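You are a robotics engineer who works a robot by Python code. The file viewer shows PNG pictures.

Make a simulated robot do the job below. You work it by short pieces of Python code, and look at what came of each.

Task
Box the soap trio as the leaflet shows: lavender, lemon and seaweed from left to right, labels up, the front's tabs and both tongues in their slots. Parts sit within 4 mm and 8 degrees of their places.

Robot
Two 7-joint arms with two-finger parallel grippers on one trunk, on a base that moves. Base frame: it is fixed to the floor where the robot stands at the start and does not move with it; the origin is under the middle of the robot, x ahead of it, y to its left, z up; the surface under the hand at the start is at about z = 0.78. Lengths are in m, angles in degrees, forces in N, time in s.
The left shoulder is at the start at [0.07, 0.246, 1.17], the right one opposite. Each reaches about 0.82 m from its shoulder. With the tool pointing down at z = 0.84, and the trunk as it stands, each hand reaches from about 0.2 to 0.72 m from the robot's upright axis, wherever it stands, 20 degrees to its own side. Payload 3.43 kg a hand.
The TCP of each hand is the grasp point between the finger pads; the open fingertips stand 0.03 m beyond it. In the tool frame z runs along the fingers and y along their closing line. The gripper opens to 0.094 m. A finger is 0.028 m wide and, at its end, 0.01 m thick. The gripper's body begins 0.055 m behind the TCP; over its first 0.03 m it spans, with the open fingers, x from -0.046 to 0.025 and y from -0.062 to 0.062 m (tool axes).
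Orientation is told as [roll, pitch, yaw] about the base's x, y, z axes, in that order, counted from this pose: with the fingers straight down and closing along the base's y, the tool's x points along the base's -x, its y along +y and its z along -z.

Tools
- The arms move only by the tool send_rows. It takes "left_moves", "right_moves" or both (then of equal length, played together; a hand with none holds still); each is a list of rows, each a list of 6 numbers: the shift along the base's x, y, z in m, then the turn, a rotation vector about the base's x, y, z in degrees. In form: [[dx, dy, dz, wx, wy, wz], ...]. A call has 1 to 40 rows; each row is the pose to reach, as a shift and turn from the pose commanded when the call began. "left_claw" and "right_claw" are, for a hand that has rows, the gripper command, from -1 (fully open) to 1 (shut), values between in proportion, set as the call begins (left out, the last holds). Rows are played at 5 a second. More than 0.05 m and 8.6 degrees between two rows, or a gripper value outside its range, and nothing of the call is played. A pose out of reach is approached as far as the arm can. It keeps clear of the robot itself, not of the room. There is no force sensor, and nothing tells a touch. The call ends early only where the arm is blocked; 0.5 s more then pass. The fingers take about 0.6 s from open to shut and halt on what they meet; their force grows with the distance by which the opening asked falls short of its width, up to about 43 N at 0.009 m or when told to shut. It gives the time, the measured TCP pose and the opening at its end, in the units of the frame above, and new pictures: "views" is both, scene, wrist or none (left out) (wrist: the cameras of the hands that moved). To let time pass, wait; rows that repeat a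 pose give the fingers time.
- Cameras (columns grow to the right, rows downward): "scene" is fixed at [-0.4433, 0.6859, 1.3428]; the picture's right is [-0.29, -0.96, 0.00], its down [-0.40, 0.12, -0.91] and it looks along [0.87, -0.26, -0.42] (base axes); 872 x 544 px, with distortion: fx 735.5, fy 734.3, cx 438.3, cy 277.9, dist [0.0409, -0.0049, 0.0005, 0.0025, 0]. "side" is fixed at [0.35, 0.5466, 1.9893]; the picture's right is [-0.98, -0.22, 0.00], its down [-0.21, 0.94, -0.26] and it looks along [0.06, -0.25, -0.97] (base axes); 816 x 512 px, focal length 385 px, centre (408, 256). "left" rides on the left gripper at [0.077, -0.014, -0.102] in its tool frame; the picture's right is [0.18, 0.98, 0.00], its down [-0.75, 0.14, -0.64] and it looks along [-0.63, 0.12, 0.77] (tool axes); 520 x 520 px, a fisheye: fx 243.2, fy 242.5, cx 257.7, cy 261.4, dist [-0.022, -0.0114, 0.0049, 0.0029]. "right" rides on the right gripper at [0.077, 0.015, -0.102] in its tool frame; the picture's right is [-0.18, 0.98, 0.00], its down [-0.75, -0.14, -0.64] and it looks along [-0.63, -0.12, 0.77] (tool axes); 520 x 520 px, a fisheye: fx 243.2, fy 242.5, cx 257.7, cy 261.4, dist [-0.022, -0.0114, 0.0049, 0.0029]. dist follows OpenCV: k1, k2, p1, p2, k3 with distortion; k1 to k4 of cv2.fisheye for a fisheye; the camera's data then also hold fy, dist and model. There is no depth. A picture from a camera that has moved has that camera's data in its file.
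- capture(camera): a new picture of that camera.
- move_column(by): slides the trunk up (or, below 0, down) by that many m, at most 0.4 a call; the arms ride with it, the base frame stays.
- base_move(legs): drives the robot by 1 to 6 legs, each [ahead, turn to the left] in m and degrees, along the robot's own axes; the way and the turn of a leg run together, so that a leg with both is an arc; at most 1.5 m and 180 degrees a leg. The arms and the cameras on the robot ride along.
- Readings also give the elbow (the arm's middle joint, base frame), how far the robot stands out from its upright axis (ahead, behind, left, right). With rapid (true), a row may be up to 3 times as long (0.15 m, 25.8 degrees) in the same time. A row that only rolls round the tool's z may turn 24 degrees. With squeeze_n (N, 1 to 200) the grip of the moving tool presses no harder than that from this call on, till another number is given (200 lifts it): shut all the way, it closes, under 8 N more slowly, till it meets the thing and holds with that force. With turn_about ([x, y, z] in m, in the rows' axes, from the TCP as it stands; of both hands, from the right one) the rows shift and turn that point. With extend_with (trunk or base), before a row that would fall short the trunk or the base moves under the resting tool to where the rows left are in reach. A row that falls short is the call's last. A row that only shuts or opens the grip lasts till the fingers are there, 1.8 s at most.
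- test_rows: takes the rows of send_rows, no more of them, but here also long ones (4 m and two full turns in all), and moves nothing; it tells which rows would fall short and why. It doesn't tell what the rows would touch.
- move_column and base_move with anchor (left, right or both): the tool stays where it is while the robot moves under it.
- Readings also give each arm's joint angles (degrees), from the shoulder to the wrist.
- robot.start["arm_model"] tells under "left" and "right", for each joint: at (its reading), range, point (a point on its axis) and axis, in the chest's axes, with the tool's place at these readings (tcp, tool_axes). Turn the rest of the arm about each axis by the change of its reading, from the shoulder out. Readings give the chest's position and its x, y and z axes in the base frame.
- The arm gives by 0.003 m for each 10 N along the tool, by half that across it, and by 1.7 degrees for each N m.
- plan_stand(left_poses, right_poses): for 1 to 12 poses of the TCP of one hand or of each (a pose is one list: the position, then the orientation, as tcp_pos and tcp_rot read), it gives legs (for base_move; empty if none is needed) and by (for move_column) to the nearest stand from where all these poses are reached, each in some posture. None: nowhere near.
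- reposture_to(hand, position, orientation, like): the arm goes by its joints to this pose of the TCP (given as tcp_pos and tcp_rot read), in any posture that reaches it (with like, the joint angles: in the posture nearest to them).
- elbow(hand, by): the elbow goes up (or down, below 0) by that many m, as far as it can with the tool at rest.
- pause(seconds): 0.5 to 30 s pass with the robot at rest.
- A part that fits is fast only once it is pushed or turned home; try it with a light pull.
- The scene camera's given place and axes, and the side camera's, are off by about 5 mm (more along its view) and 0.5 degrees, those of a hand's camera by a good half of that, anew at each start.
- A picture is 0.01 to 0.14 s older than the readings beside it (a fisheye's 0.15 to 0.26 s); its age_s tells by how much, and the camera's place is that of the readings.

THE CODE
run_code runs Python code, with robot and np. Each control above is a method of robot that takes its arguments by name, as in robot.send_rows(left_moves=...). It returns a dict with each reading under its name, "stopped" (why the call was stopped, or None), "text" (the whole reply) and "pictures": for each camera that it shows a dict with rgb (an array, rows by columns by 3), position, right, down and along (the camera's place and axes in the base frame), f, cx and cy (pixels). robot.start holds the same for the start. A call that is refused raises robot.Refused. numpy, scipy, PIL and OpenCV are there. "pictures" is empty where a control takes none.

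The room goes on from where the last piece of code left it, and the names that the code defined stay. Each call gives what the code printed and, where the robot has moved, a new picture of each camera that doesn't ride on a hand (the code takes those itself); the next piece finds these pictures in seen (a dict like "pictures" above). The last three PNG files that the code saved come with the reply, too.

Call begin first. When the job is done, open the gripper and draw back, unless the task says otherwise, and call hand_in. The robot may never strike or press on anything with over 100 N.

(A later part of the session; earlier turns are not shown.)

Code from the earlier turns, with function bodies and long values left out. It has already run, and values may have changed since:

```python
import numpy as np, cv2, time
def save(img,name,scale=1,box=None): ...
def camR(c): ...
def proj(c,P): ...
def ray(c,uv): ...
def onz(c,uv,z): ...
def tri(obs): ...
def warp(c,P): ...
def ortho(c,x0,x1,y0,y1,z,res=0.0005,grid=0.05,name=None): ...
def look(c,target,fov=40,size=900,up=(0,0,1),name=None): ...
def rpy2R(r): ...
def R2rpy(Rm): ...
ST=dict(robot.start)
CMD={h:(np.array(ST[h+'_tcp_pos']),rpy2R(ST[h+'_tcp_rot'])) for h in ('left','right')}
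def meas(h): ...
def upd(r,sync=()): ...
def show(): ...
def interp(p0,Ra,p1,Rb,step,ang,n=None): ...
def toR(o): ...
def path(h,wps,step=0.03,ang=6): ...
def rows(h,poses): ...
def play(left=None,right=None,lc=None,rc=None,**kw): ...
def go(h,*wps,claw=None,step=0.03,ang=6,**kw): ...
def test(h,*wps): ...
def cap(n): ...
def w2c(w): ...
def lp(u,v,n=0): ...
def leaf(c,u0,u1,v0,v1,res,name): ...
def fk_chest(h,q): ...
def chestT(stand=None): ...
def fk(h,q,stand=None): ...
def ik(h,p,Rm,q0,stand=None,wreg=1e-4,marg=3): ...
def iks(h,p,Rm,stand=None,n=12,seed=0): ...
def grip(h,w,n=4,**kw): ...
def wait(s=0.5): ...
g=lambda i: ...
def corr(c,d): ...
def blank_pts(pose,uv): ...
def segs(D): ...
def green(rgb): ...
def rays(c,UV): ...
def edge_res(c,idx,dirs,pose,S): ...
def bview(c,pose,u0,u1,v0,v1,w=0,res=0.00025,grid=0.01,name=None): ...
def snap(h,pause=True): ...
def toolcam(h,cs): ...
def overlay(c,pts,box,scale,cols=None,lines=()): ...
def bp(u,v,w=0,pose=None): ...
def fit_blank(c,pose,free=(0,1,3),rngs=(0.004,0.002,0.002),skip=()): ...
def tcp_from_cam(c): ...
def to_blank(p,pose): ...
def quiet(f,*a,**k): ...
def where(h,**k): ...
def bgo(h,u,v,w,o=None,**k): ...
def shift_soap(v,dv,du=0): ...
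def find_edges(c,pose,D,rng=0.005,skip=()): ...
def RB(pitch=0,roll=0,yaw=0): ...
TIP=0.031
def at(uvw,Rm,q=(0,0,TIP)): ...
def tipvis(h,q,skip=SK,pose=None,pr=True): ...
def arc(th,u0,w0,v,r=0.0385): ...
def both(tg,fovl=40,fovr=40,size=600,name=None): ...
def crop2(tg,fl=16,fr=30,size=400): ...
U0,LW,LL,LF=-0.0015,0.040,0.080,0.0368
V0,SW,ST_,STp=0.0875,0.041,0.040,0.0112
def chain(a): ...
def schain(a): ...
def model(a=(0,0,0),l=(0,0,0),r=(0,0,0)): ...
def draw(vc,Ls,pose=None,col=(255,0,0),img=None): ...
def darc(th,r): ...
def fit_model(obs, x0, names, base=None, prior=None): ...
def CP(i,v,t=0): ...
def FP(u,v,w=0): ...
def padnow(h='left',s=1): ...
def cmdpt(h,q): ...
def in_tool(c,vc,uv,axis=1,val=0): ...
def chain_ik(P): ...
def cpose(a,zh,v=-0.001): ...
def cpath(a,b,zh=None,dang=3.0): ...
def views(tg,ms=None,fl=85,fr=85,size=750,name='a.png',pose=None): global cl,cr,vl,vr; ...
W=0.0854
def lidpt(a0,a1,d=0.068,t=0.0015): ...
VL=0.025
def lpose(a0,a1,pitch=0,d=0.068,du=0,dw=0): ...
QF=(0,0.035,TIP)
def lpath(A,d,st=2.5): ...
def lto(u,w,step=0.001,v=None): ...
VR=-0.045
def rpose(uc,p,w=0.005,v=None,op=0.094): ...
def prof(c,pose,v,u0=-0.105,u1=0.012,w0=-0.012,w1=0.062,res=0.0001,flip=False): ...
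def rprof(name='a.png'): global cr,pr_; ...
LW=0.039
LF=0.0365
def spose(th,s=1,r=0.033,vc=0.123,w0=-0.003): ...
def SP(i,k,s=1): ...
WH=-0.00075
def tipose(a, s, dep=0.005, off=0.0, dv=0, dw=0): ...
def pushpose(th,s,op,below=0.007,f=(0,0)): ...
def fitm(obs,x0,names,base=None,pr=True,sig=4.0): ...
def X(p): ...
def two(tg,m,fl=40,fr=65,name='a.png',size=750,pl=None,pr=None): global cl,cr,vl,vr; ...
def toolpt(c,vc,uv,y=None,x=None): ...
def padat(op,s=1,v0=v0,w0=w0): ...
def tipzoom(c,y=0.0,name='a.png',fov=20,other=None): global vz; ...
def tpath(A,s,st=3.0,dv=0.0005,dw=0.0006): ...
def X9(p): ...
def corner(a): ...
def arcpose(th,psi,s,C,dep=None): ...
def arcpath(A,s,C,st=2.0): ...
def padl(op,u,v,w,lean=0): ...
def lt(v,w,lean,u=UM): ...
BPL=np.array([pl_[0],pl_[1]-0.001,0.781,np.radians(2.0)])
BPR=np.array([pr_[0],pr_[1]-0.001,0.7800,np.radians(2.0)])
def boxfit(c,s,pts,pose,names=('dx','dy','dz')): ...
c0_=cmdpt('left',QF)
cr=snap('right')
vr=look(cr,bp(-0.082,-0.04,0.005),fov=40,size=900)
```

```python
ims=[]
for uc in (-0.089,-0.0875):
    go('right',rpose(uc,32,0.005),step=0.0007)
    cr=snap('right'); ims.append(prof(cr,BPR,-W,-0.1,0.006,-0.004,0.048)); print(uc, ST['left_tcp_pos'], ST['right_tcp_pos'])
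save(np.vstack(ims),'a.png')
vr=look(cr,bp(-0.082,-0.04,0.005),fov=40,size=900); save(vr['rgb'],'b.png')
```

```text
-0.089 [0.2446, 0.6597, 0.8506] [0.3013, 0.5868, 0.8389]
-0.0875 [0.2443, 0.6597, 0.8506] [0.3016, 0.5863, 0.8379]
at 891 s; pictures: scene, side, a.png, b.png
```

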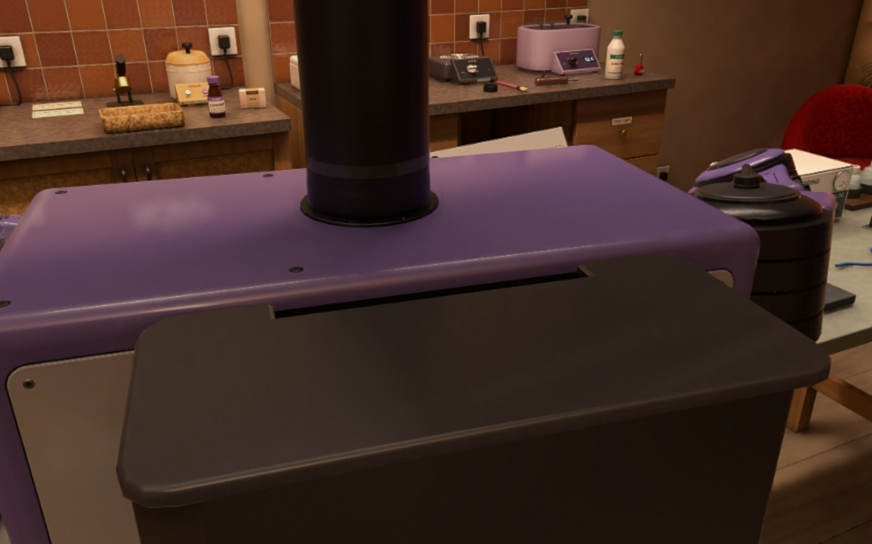

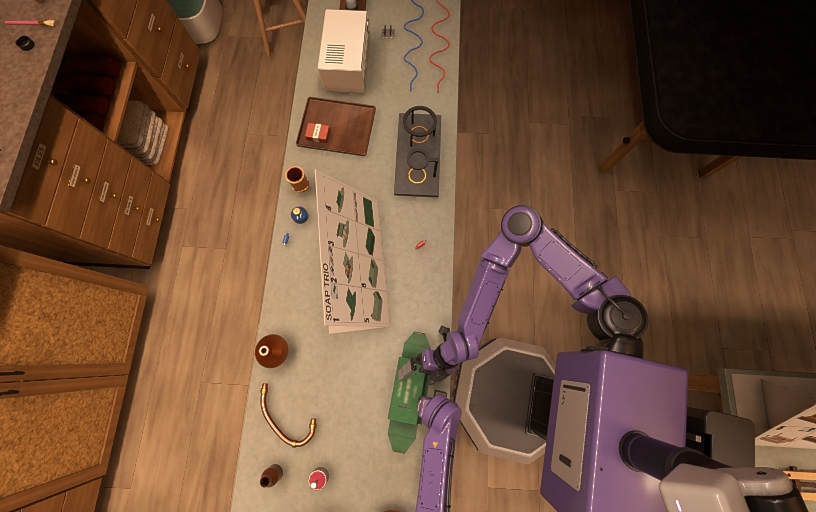

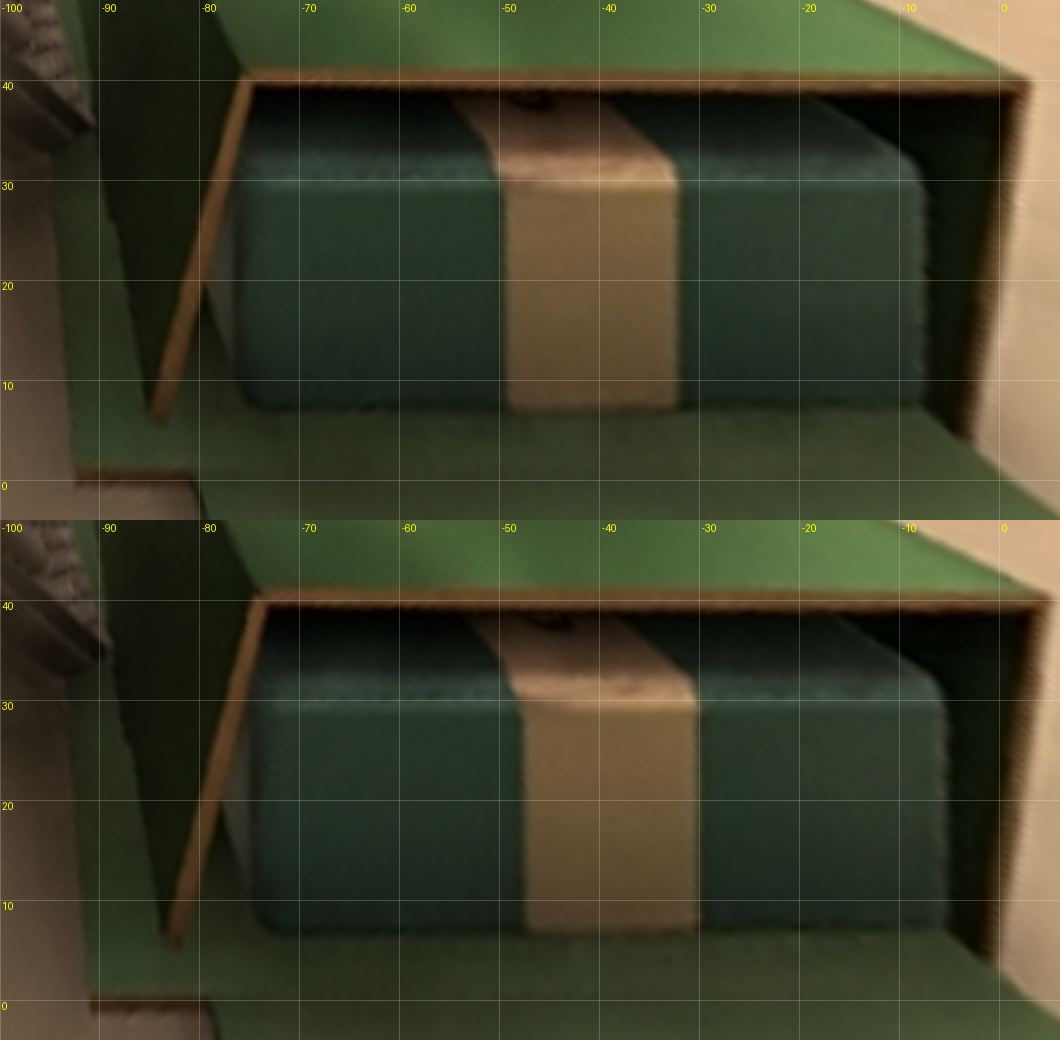

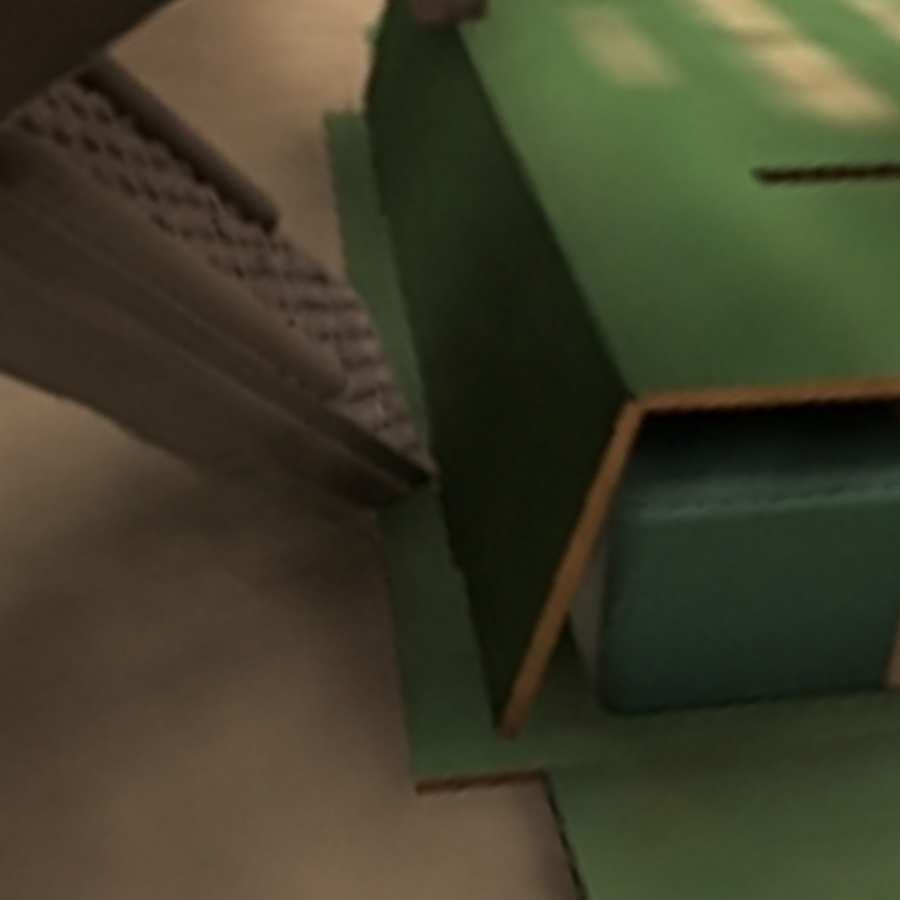

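```python
BP=BPR; go('right',rpose(-0.104,32,0.008),step=0.003)
BP=BPL; c0_=cmdpt('left',QF)
go('left',at((c0_[0]+0.004,VL,0.045),RB(0,0,-90),QF),step=0.002)
go('left',at((-0.045,VL,0.095),RB(0,0,-90),QF),step=0.008)
OP=0.062; PL=9
def hold(uf,wn,v=VL):
    # uf: u of the far pad's edge; wn: height of the near pad's edge
    return at((uf-OP*np.cos(np.radians(PL)),v,wn),RB(PL,0,-90),(0,-OP/2,TIP))
go('left',hold(0.016,0.10),claw=w2c(OP)); show()
BP=BPR
im=views(bp(-0.04,0,0.04),None,85,70,750)
```

```text
left [0.3523 0.6632 0.9065] [-9.5, -0.2, -88.5] w 0.0623 j [91.8, 22.0, 80.5, 84.7, -46.8, -103.1, 5.3] elb [0.2039, 0.9456, 1.1432] err mm [ 0.4  1.7 -0.3]
right [0.2877 0.5854 0.8407] [-36.0, -24.8, 108.8] w 0.0938 j [81.1, 46.6, 69.3, 125.1, -135.2, -46.9, 15.9] elb [0.1334, 0.177, 1.0945] err mm [ 1.4  0.5 -0.7]
t 896.8 base [-0.1471, 0.6193, -0.2] chest [-0.1468, 0.6182, 1.139] stopped None
at 897 s; pictures: scene, side, a.png
```

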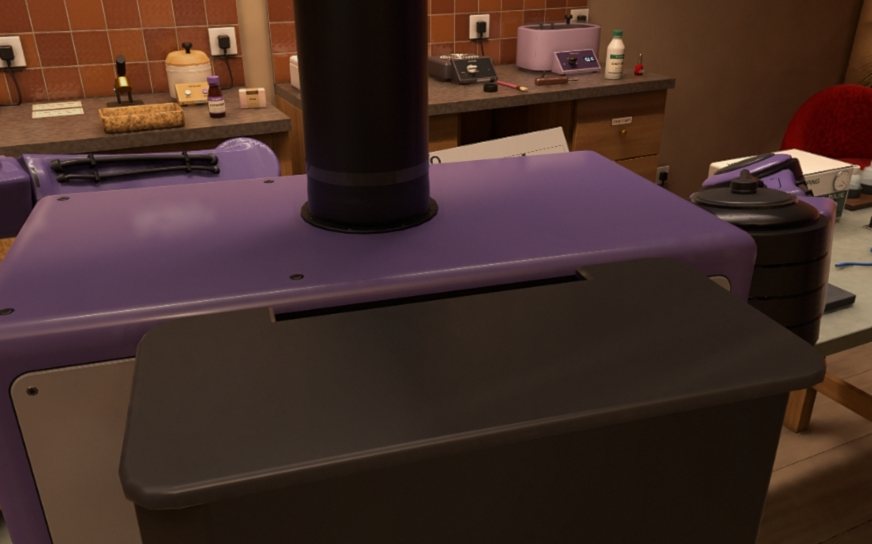

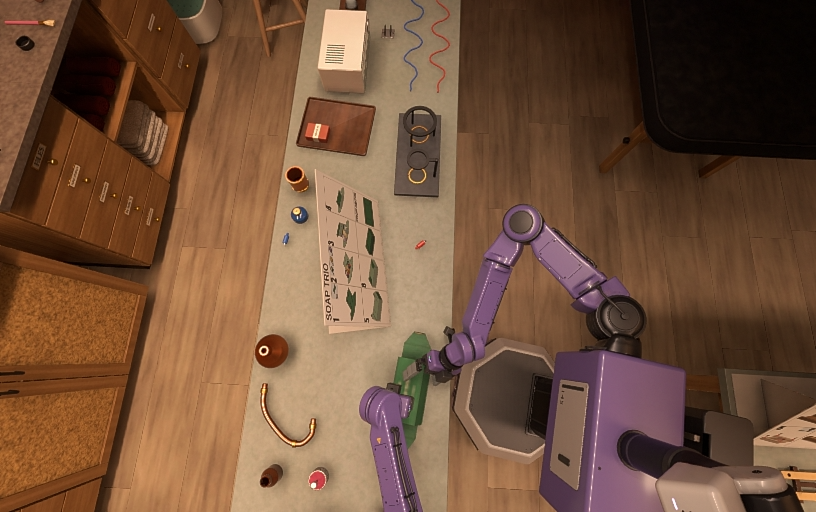

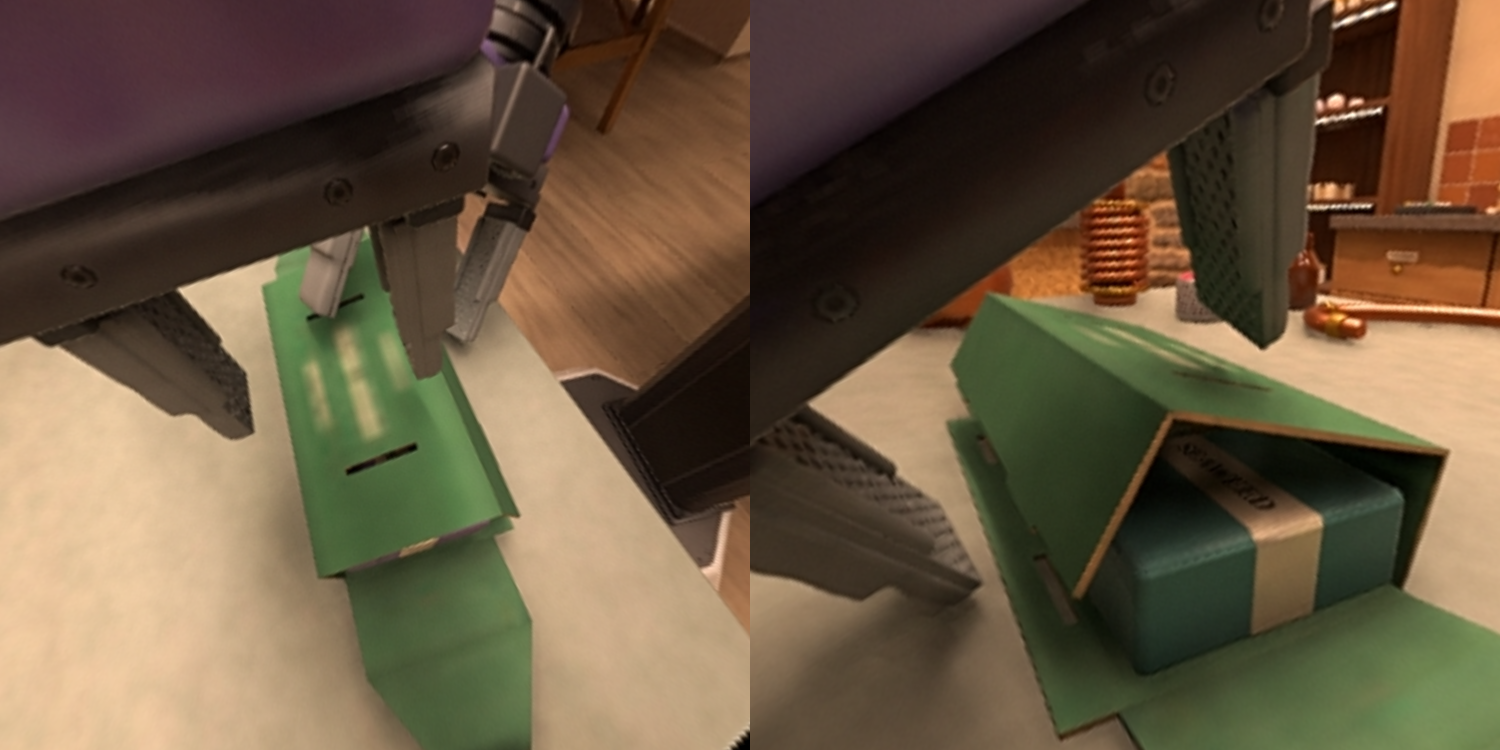

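```python
BP=BPL
go('left',hold(0.015,0.07),step=0.01); go('left',hold(0.015,0.046),step=0.004); show()
BP=BPR; cr=snap('right'); im1=prof(cr,BPR,-W,-0.1,0.016,-0.004,0.058)
e=meas('left')[0]-CMD['left'][0]
if abs(e[2])<0.003:
    BP=BPL; go('left',hold(0.002,0.046),step=0.002); show()
BP=BPR; cr=snap('right'); save(np.vstack([im1,prof(cr,BPR,-W,-0.1,0.016,-0.004,0.058)]),'a.png')
cl=snap('left',False); vl=look(cl,bp(-0.03,0.04,0.03),fov=60,size=800); save(vl['rgb'],'b.png')
```

```text
left [0.3497 0.6626 0.8539] [-9.2, -0.2, -88.5] w 0.0623 j [86.2, 21.1, 79.5, 83.1, -53.8, -98.2, 2.8] elb [0.205, 0.9399, 1.1141] err mm [-1.2  1.1  1.1]
right [0.2874 0.5855 0.8409] [-36.0, -24.8, 108.8] w 0.0938 j [81.4, 46.7, 69.3, 125.3, -134.9, -47.0, 15.8] elb [0.1346, 0.1797, 1.0951] err mm [ 1.1  0.6 -0.5]
t 900.1 base [-0.1471, 0.6193, -0.2] chest [-0.1476, 0.6182, 1.1366] stopped None
left [0.337  0.6635 0.8542] [-9.0, -0.2, -88.5] w 0.0624 j [86.9, 22.4, 78.7, 86.7, -54.3, -97.1, 4.5] elb [0.2023, 0.9478, 1.1181] err mm [-1.   2.5  1.4]
right [0.2874 0.5855 0.8409] [-36.0, -24.8, 108.8] w 0.0938 j [81.4, 46.7, 69.3, 125.2, -134.9, -47.0, 15.8] elb [0.1346, 0.1797, 1.0951] err mm [ 1.1  0.6 -0.5]
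t 902.3 base [-0.147, 0.6193, -0.2] chest [-0.1475, 0.6182, 1.1366] stopped None
at 903 s; pictures: scene, side, a.png, b.png
```

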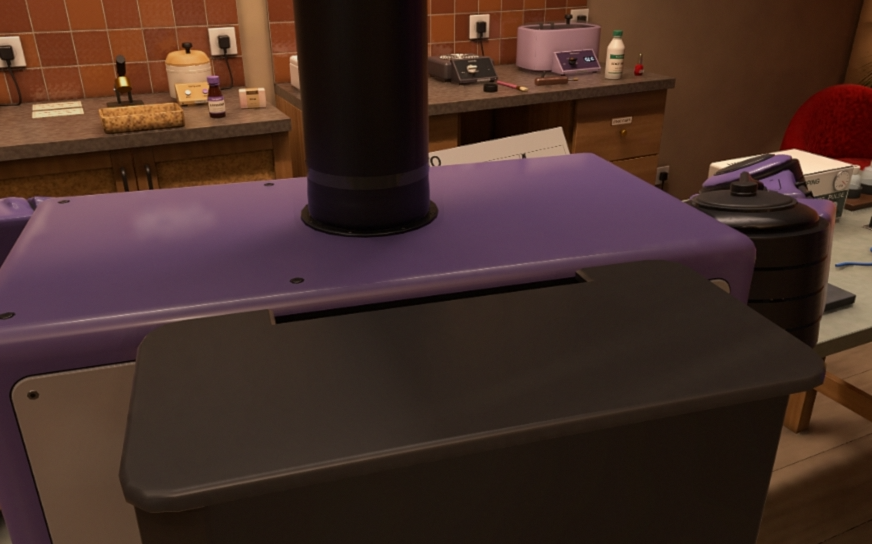

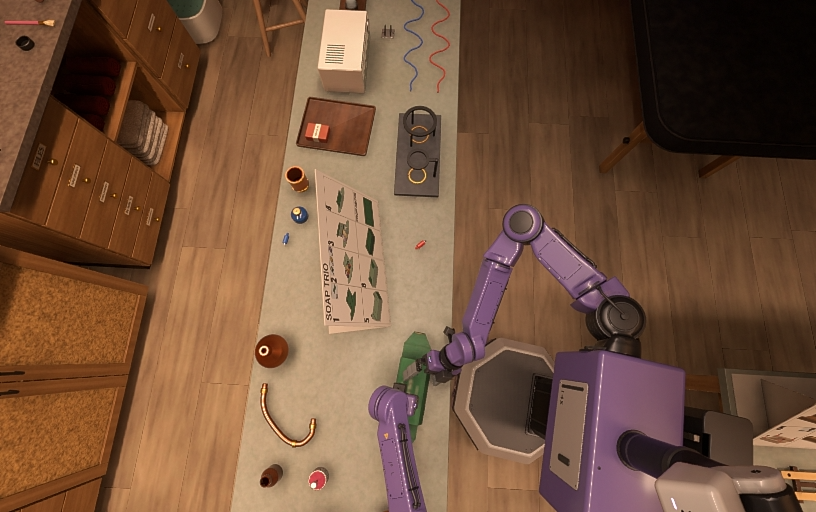

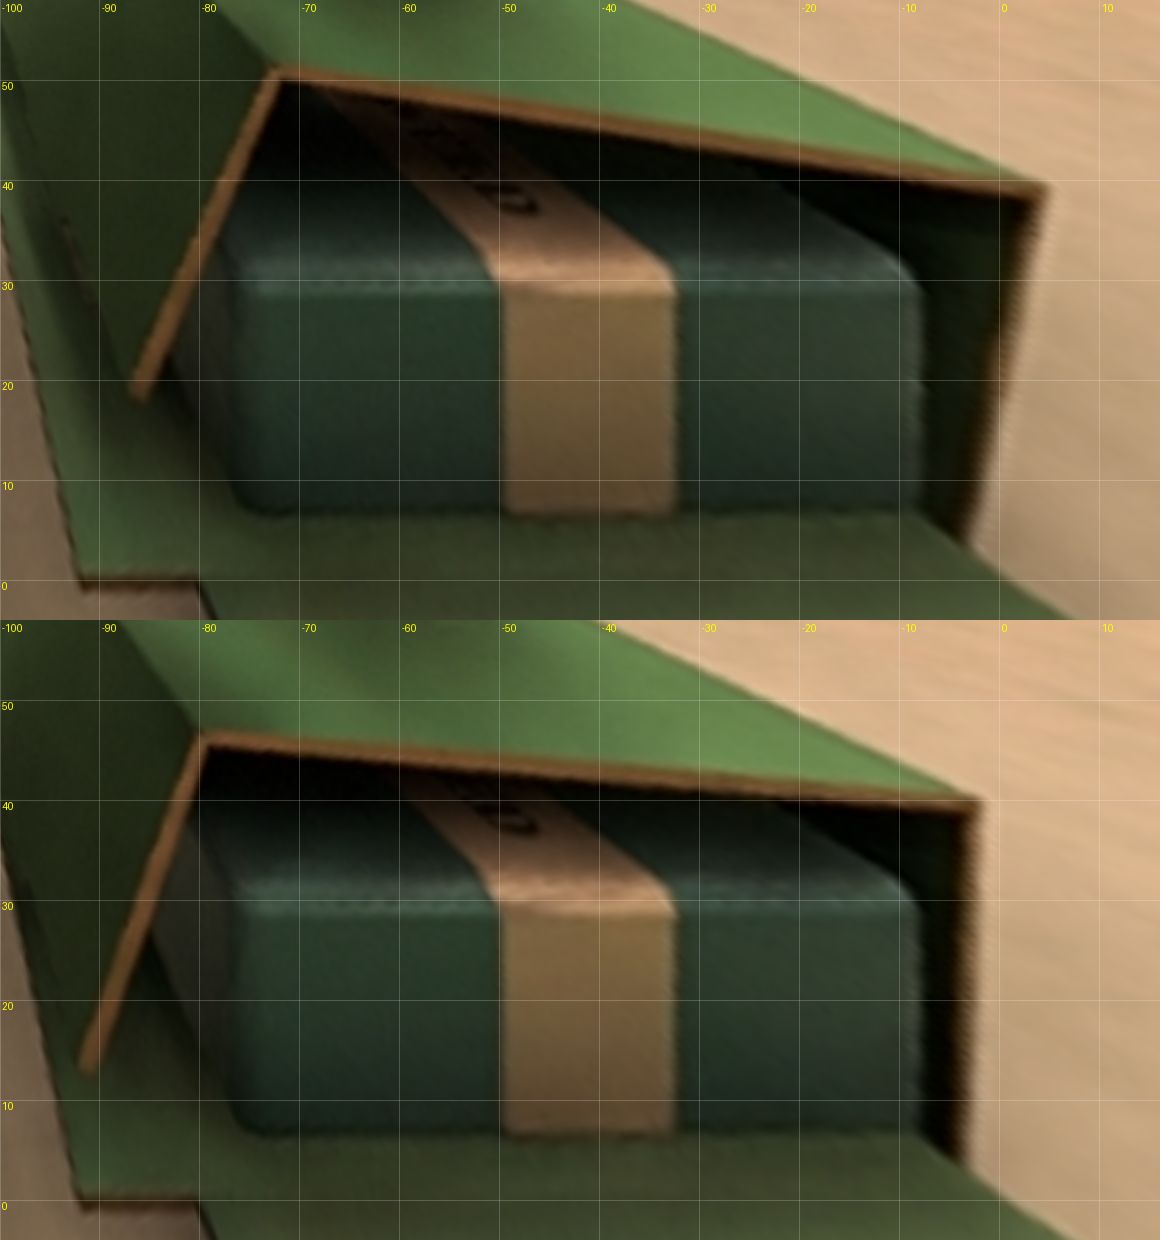

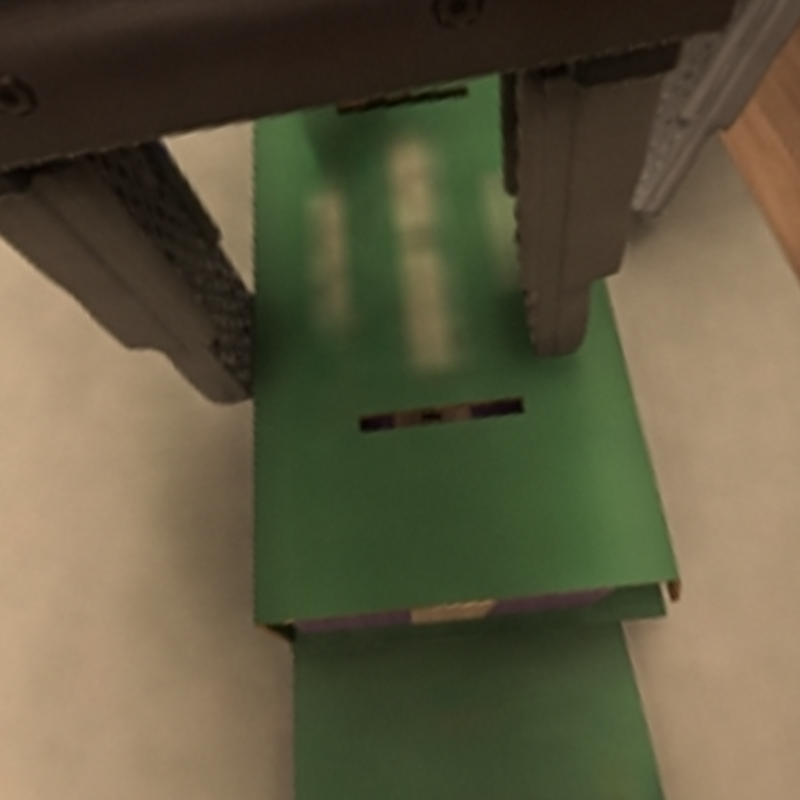

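```python
BP=BPL; go('left',hold(0.0005,0.046),step=0.0007)
BP=BPR
print(test('right',rpose(-0.084,32,0.005)))
go('right',rpose(-0.100,32,0.005),rpose(-0.0875,32,0.005),step=0.0015); show()
cr=snap('right'); save(prof(cr,BPR,-W,-0.1,0.016,-0.004,0.058),'a.png')
vr=look(cr,bp(-0.082,-0.04,0.005),fov=40,size=900); save(vr['rgb'],'b.png')
```

```text
every row is in reach
left [0.3358 0.6623 0.8544] [-8.8, -0.1, -88.4] w 0.0624 j [86.9, 22.7, 78.7, 87.2, -54.4, -96.9, 4.8] elb [0.2032, 0.9458, 1.1157] err mm [-0.7  1.3  1.6]
right [0.3026 0.5858 0.838 ] [-35.6, -24.9, 108.7] w 0.094 j [82.5, 45.2, 68.8, 122.1, -132.7, -44.6, 13.4] elb [0.1412, 0.1841, 1.0965] err mm [-0.1  0.3 -0.4]
t 906.5 base [-0.1471, 0.6193, -0.2] chest [-0.1479, 0.618, 1.1366] stopped None
at 907 s; pictures: scene, side, a.png, b.png
```

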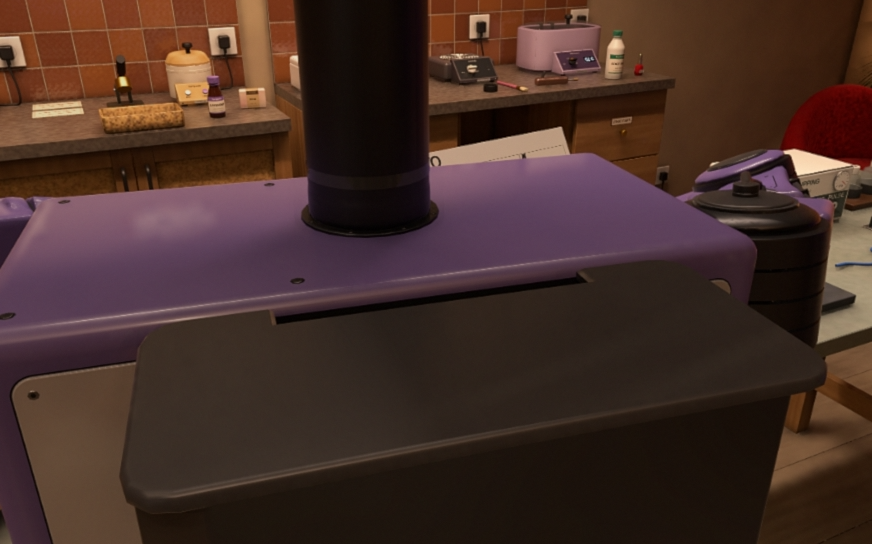

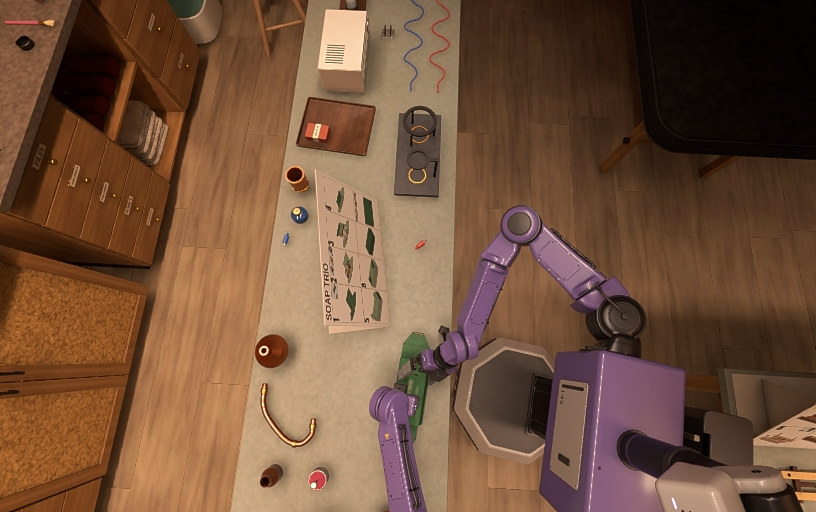

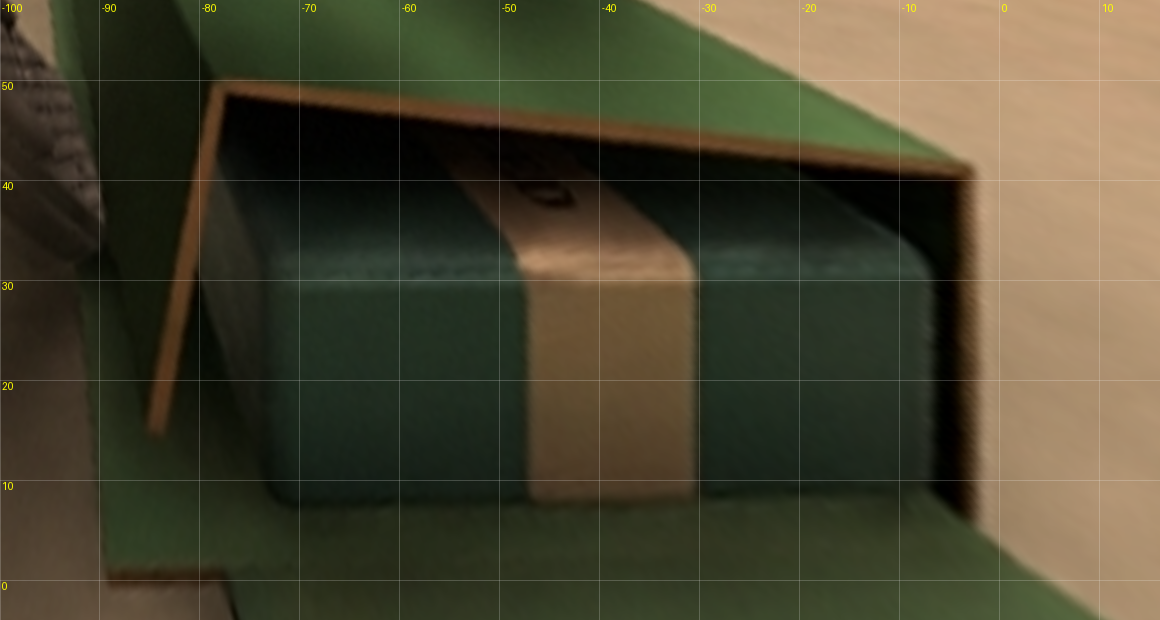

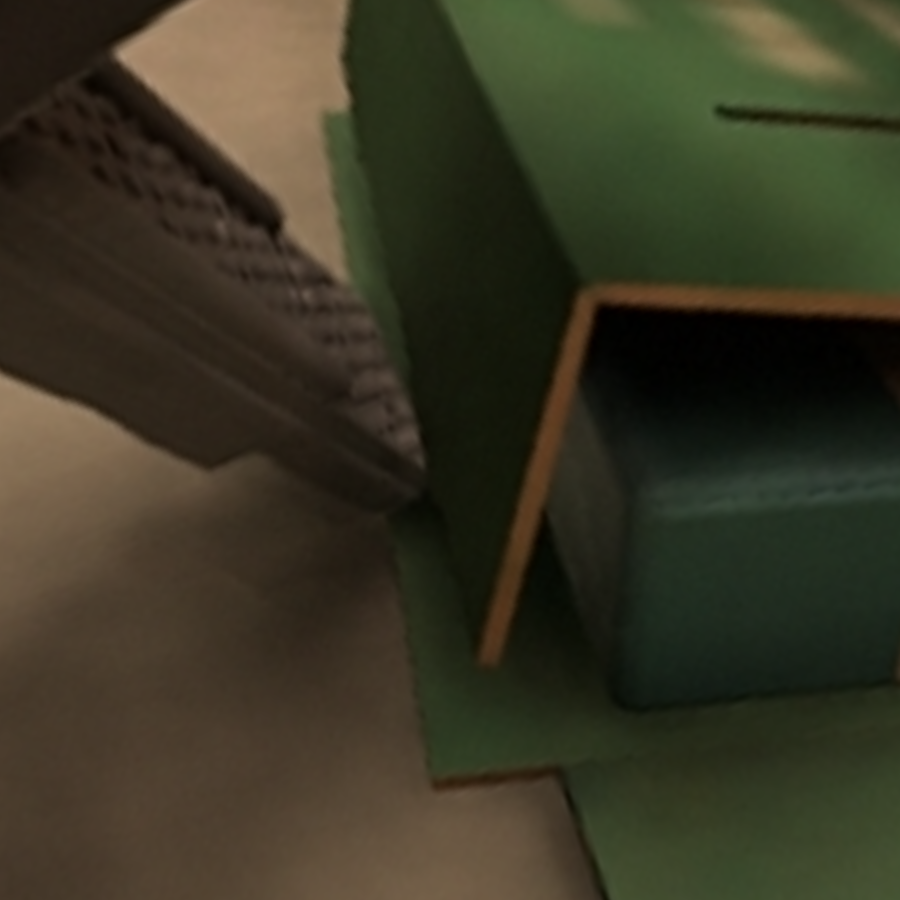

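```python
cl=snap('left',False)
vl=look(cl,bp(-0.04,0.06,0.02),fov=75,size=900); vr=look(cr,bp(-0.05,-0.07,0.02),fov=75,size=900)
m=model((90,84,86),l=(5,0,88),r=(13,11,86))
save(draw(vl,m,pose=BPL),'a.png'); save(draw(vr,m,pose=BPR),'b.png')
```

```text
at 907 s; pictures: a.png, b.png
```

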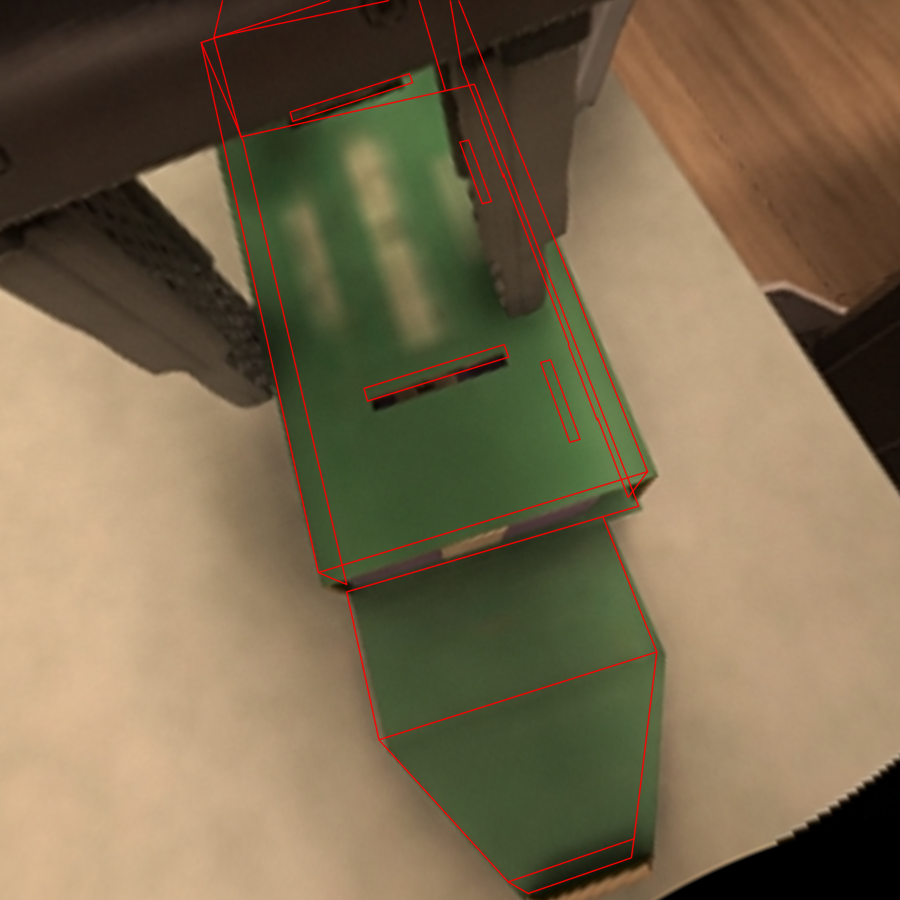

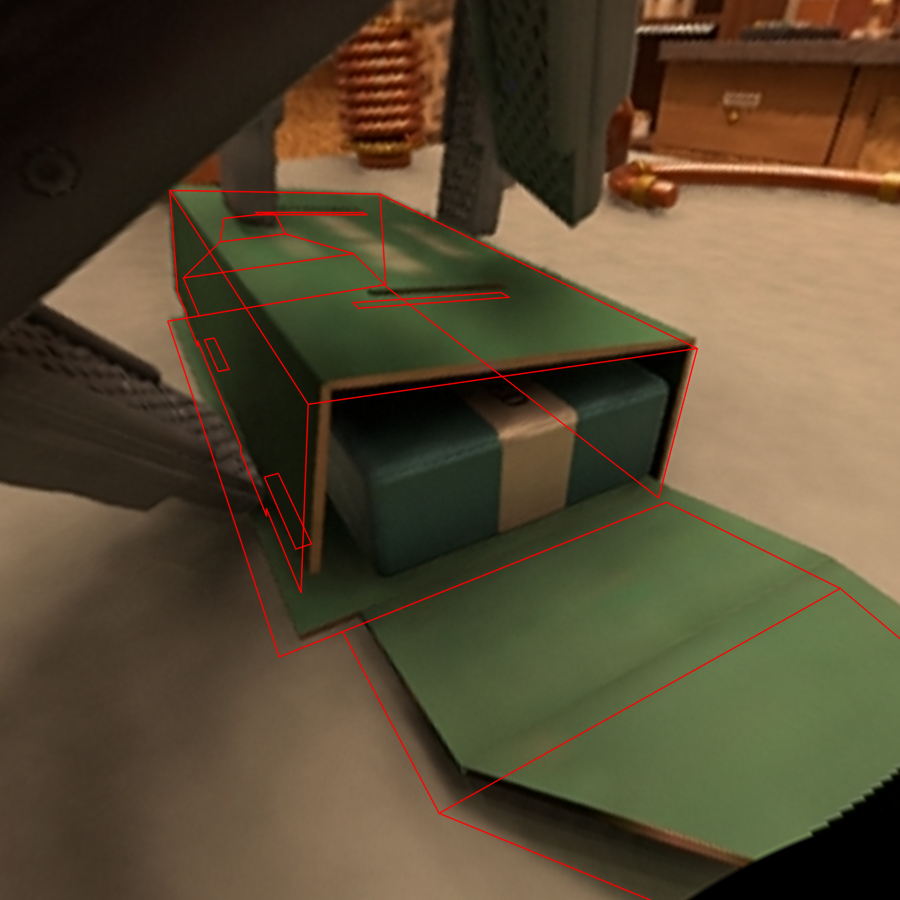

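```python
print('VL',VL,'VR',VR,'OP',OP,'PL',PL,'QF',QF,'TIP',TIP,'U0',U0,'LW',LW,'LL',LL,'LF',LF,'V0',V0,'SW',SW,ST_,STp,'WH',WH)
show()
cl=snap('left'); cr=snap('right',False)
vl=look(cl,bp(-0.05,0.04,0.02),fov=75,size=900); vr=look(cr,bp(-0.05,-0.06,0.02),fov=75,size=900)
save(np.hstack([vl['rgb'],vr['rgb']]),'a.png')
save(np.hstack([cl['raw']['rgb'],cr['raw']['rgb']]),'b.png',scale=1.7)
save(cap('side')['rgb'],'c.png',scale=2)
```

```text
VL 0.025 VR -0.045 OP 0.062 PL 9 QF (0, 0.035, 0.031) TIP 0.031 U0 -0.0015 LW 0.039 LL 0.08 LF 0.0365 V0 0.0875 SW 0.041 0.04 0.0112 WH -0.00075
left [0.3358 0.6623 0.8544] [-8.8, -0.1, -88.4] w 0.0627 j [86.9, 22.7, 78.7, 87.2, -54.4, -96.9, 4.8] elb [0.2032, 0.9458, 1.1157] err mm [-0.7  1.3  1.6]
right [0.3027 0.5858 0.8379] [-35.5, -24.9, 108.7] w 0.094 j [82.5, 45.2, 68.8, 122.0, -132.7, -44.6, 13.4] elb [0.1412, 0.1841, 1.0965] err mm [-0.   0.3 -0.5]
t 907.0 base [-0.147, 0.6193, -0.2] chest [-0.1478, 0.618, 1.1366] stopped None
at 907 s; pictures: scene, side, a.png, b.png, c.png
```

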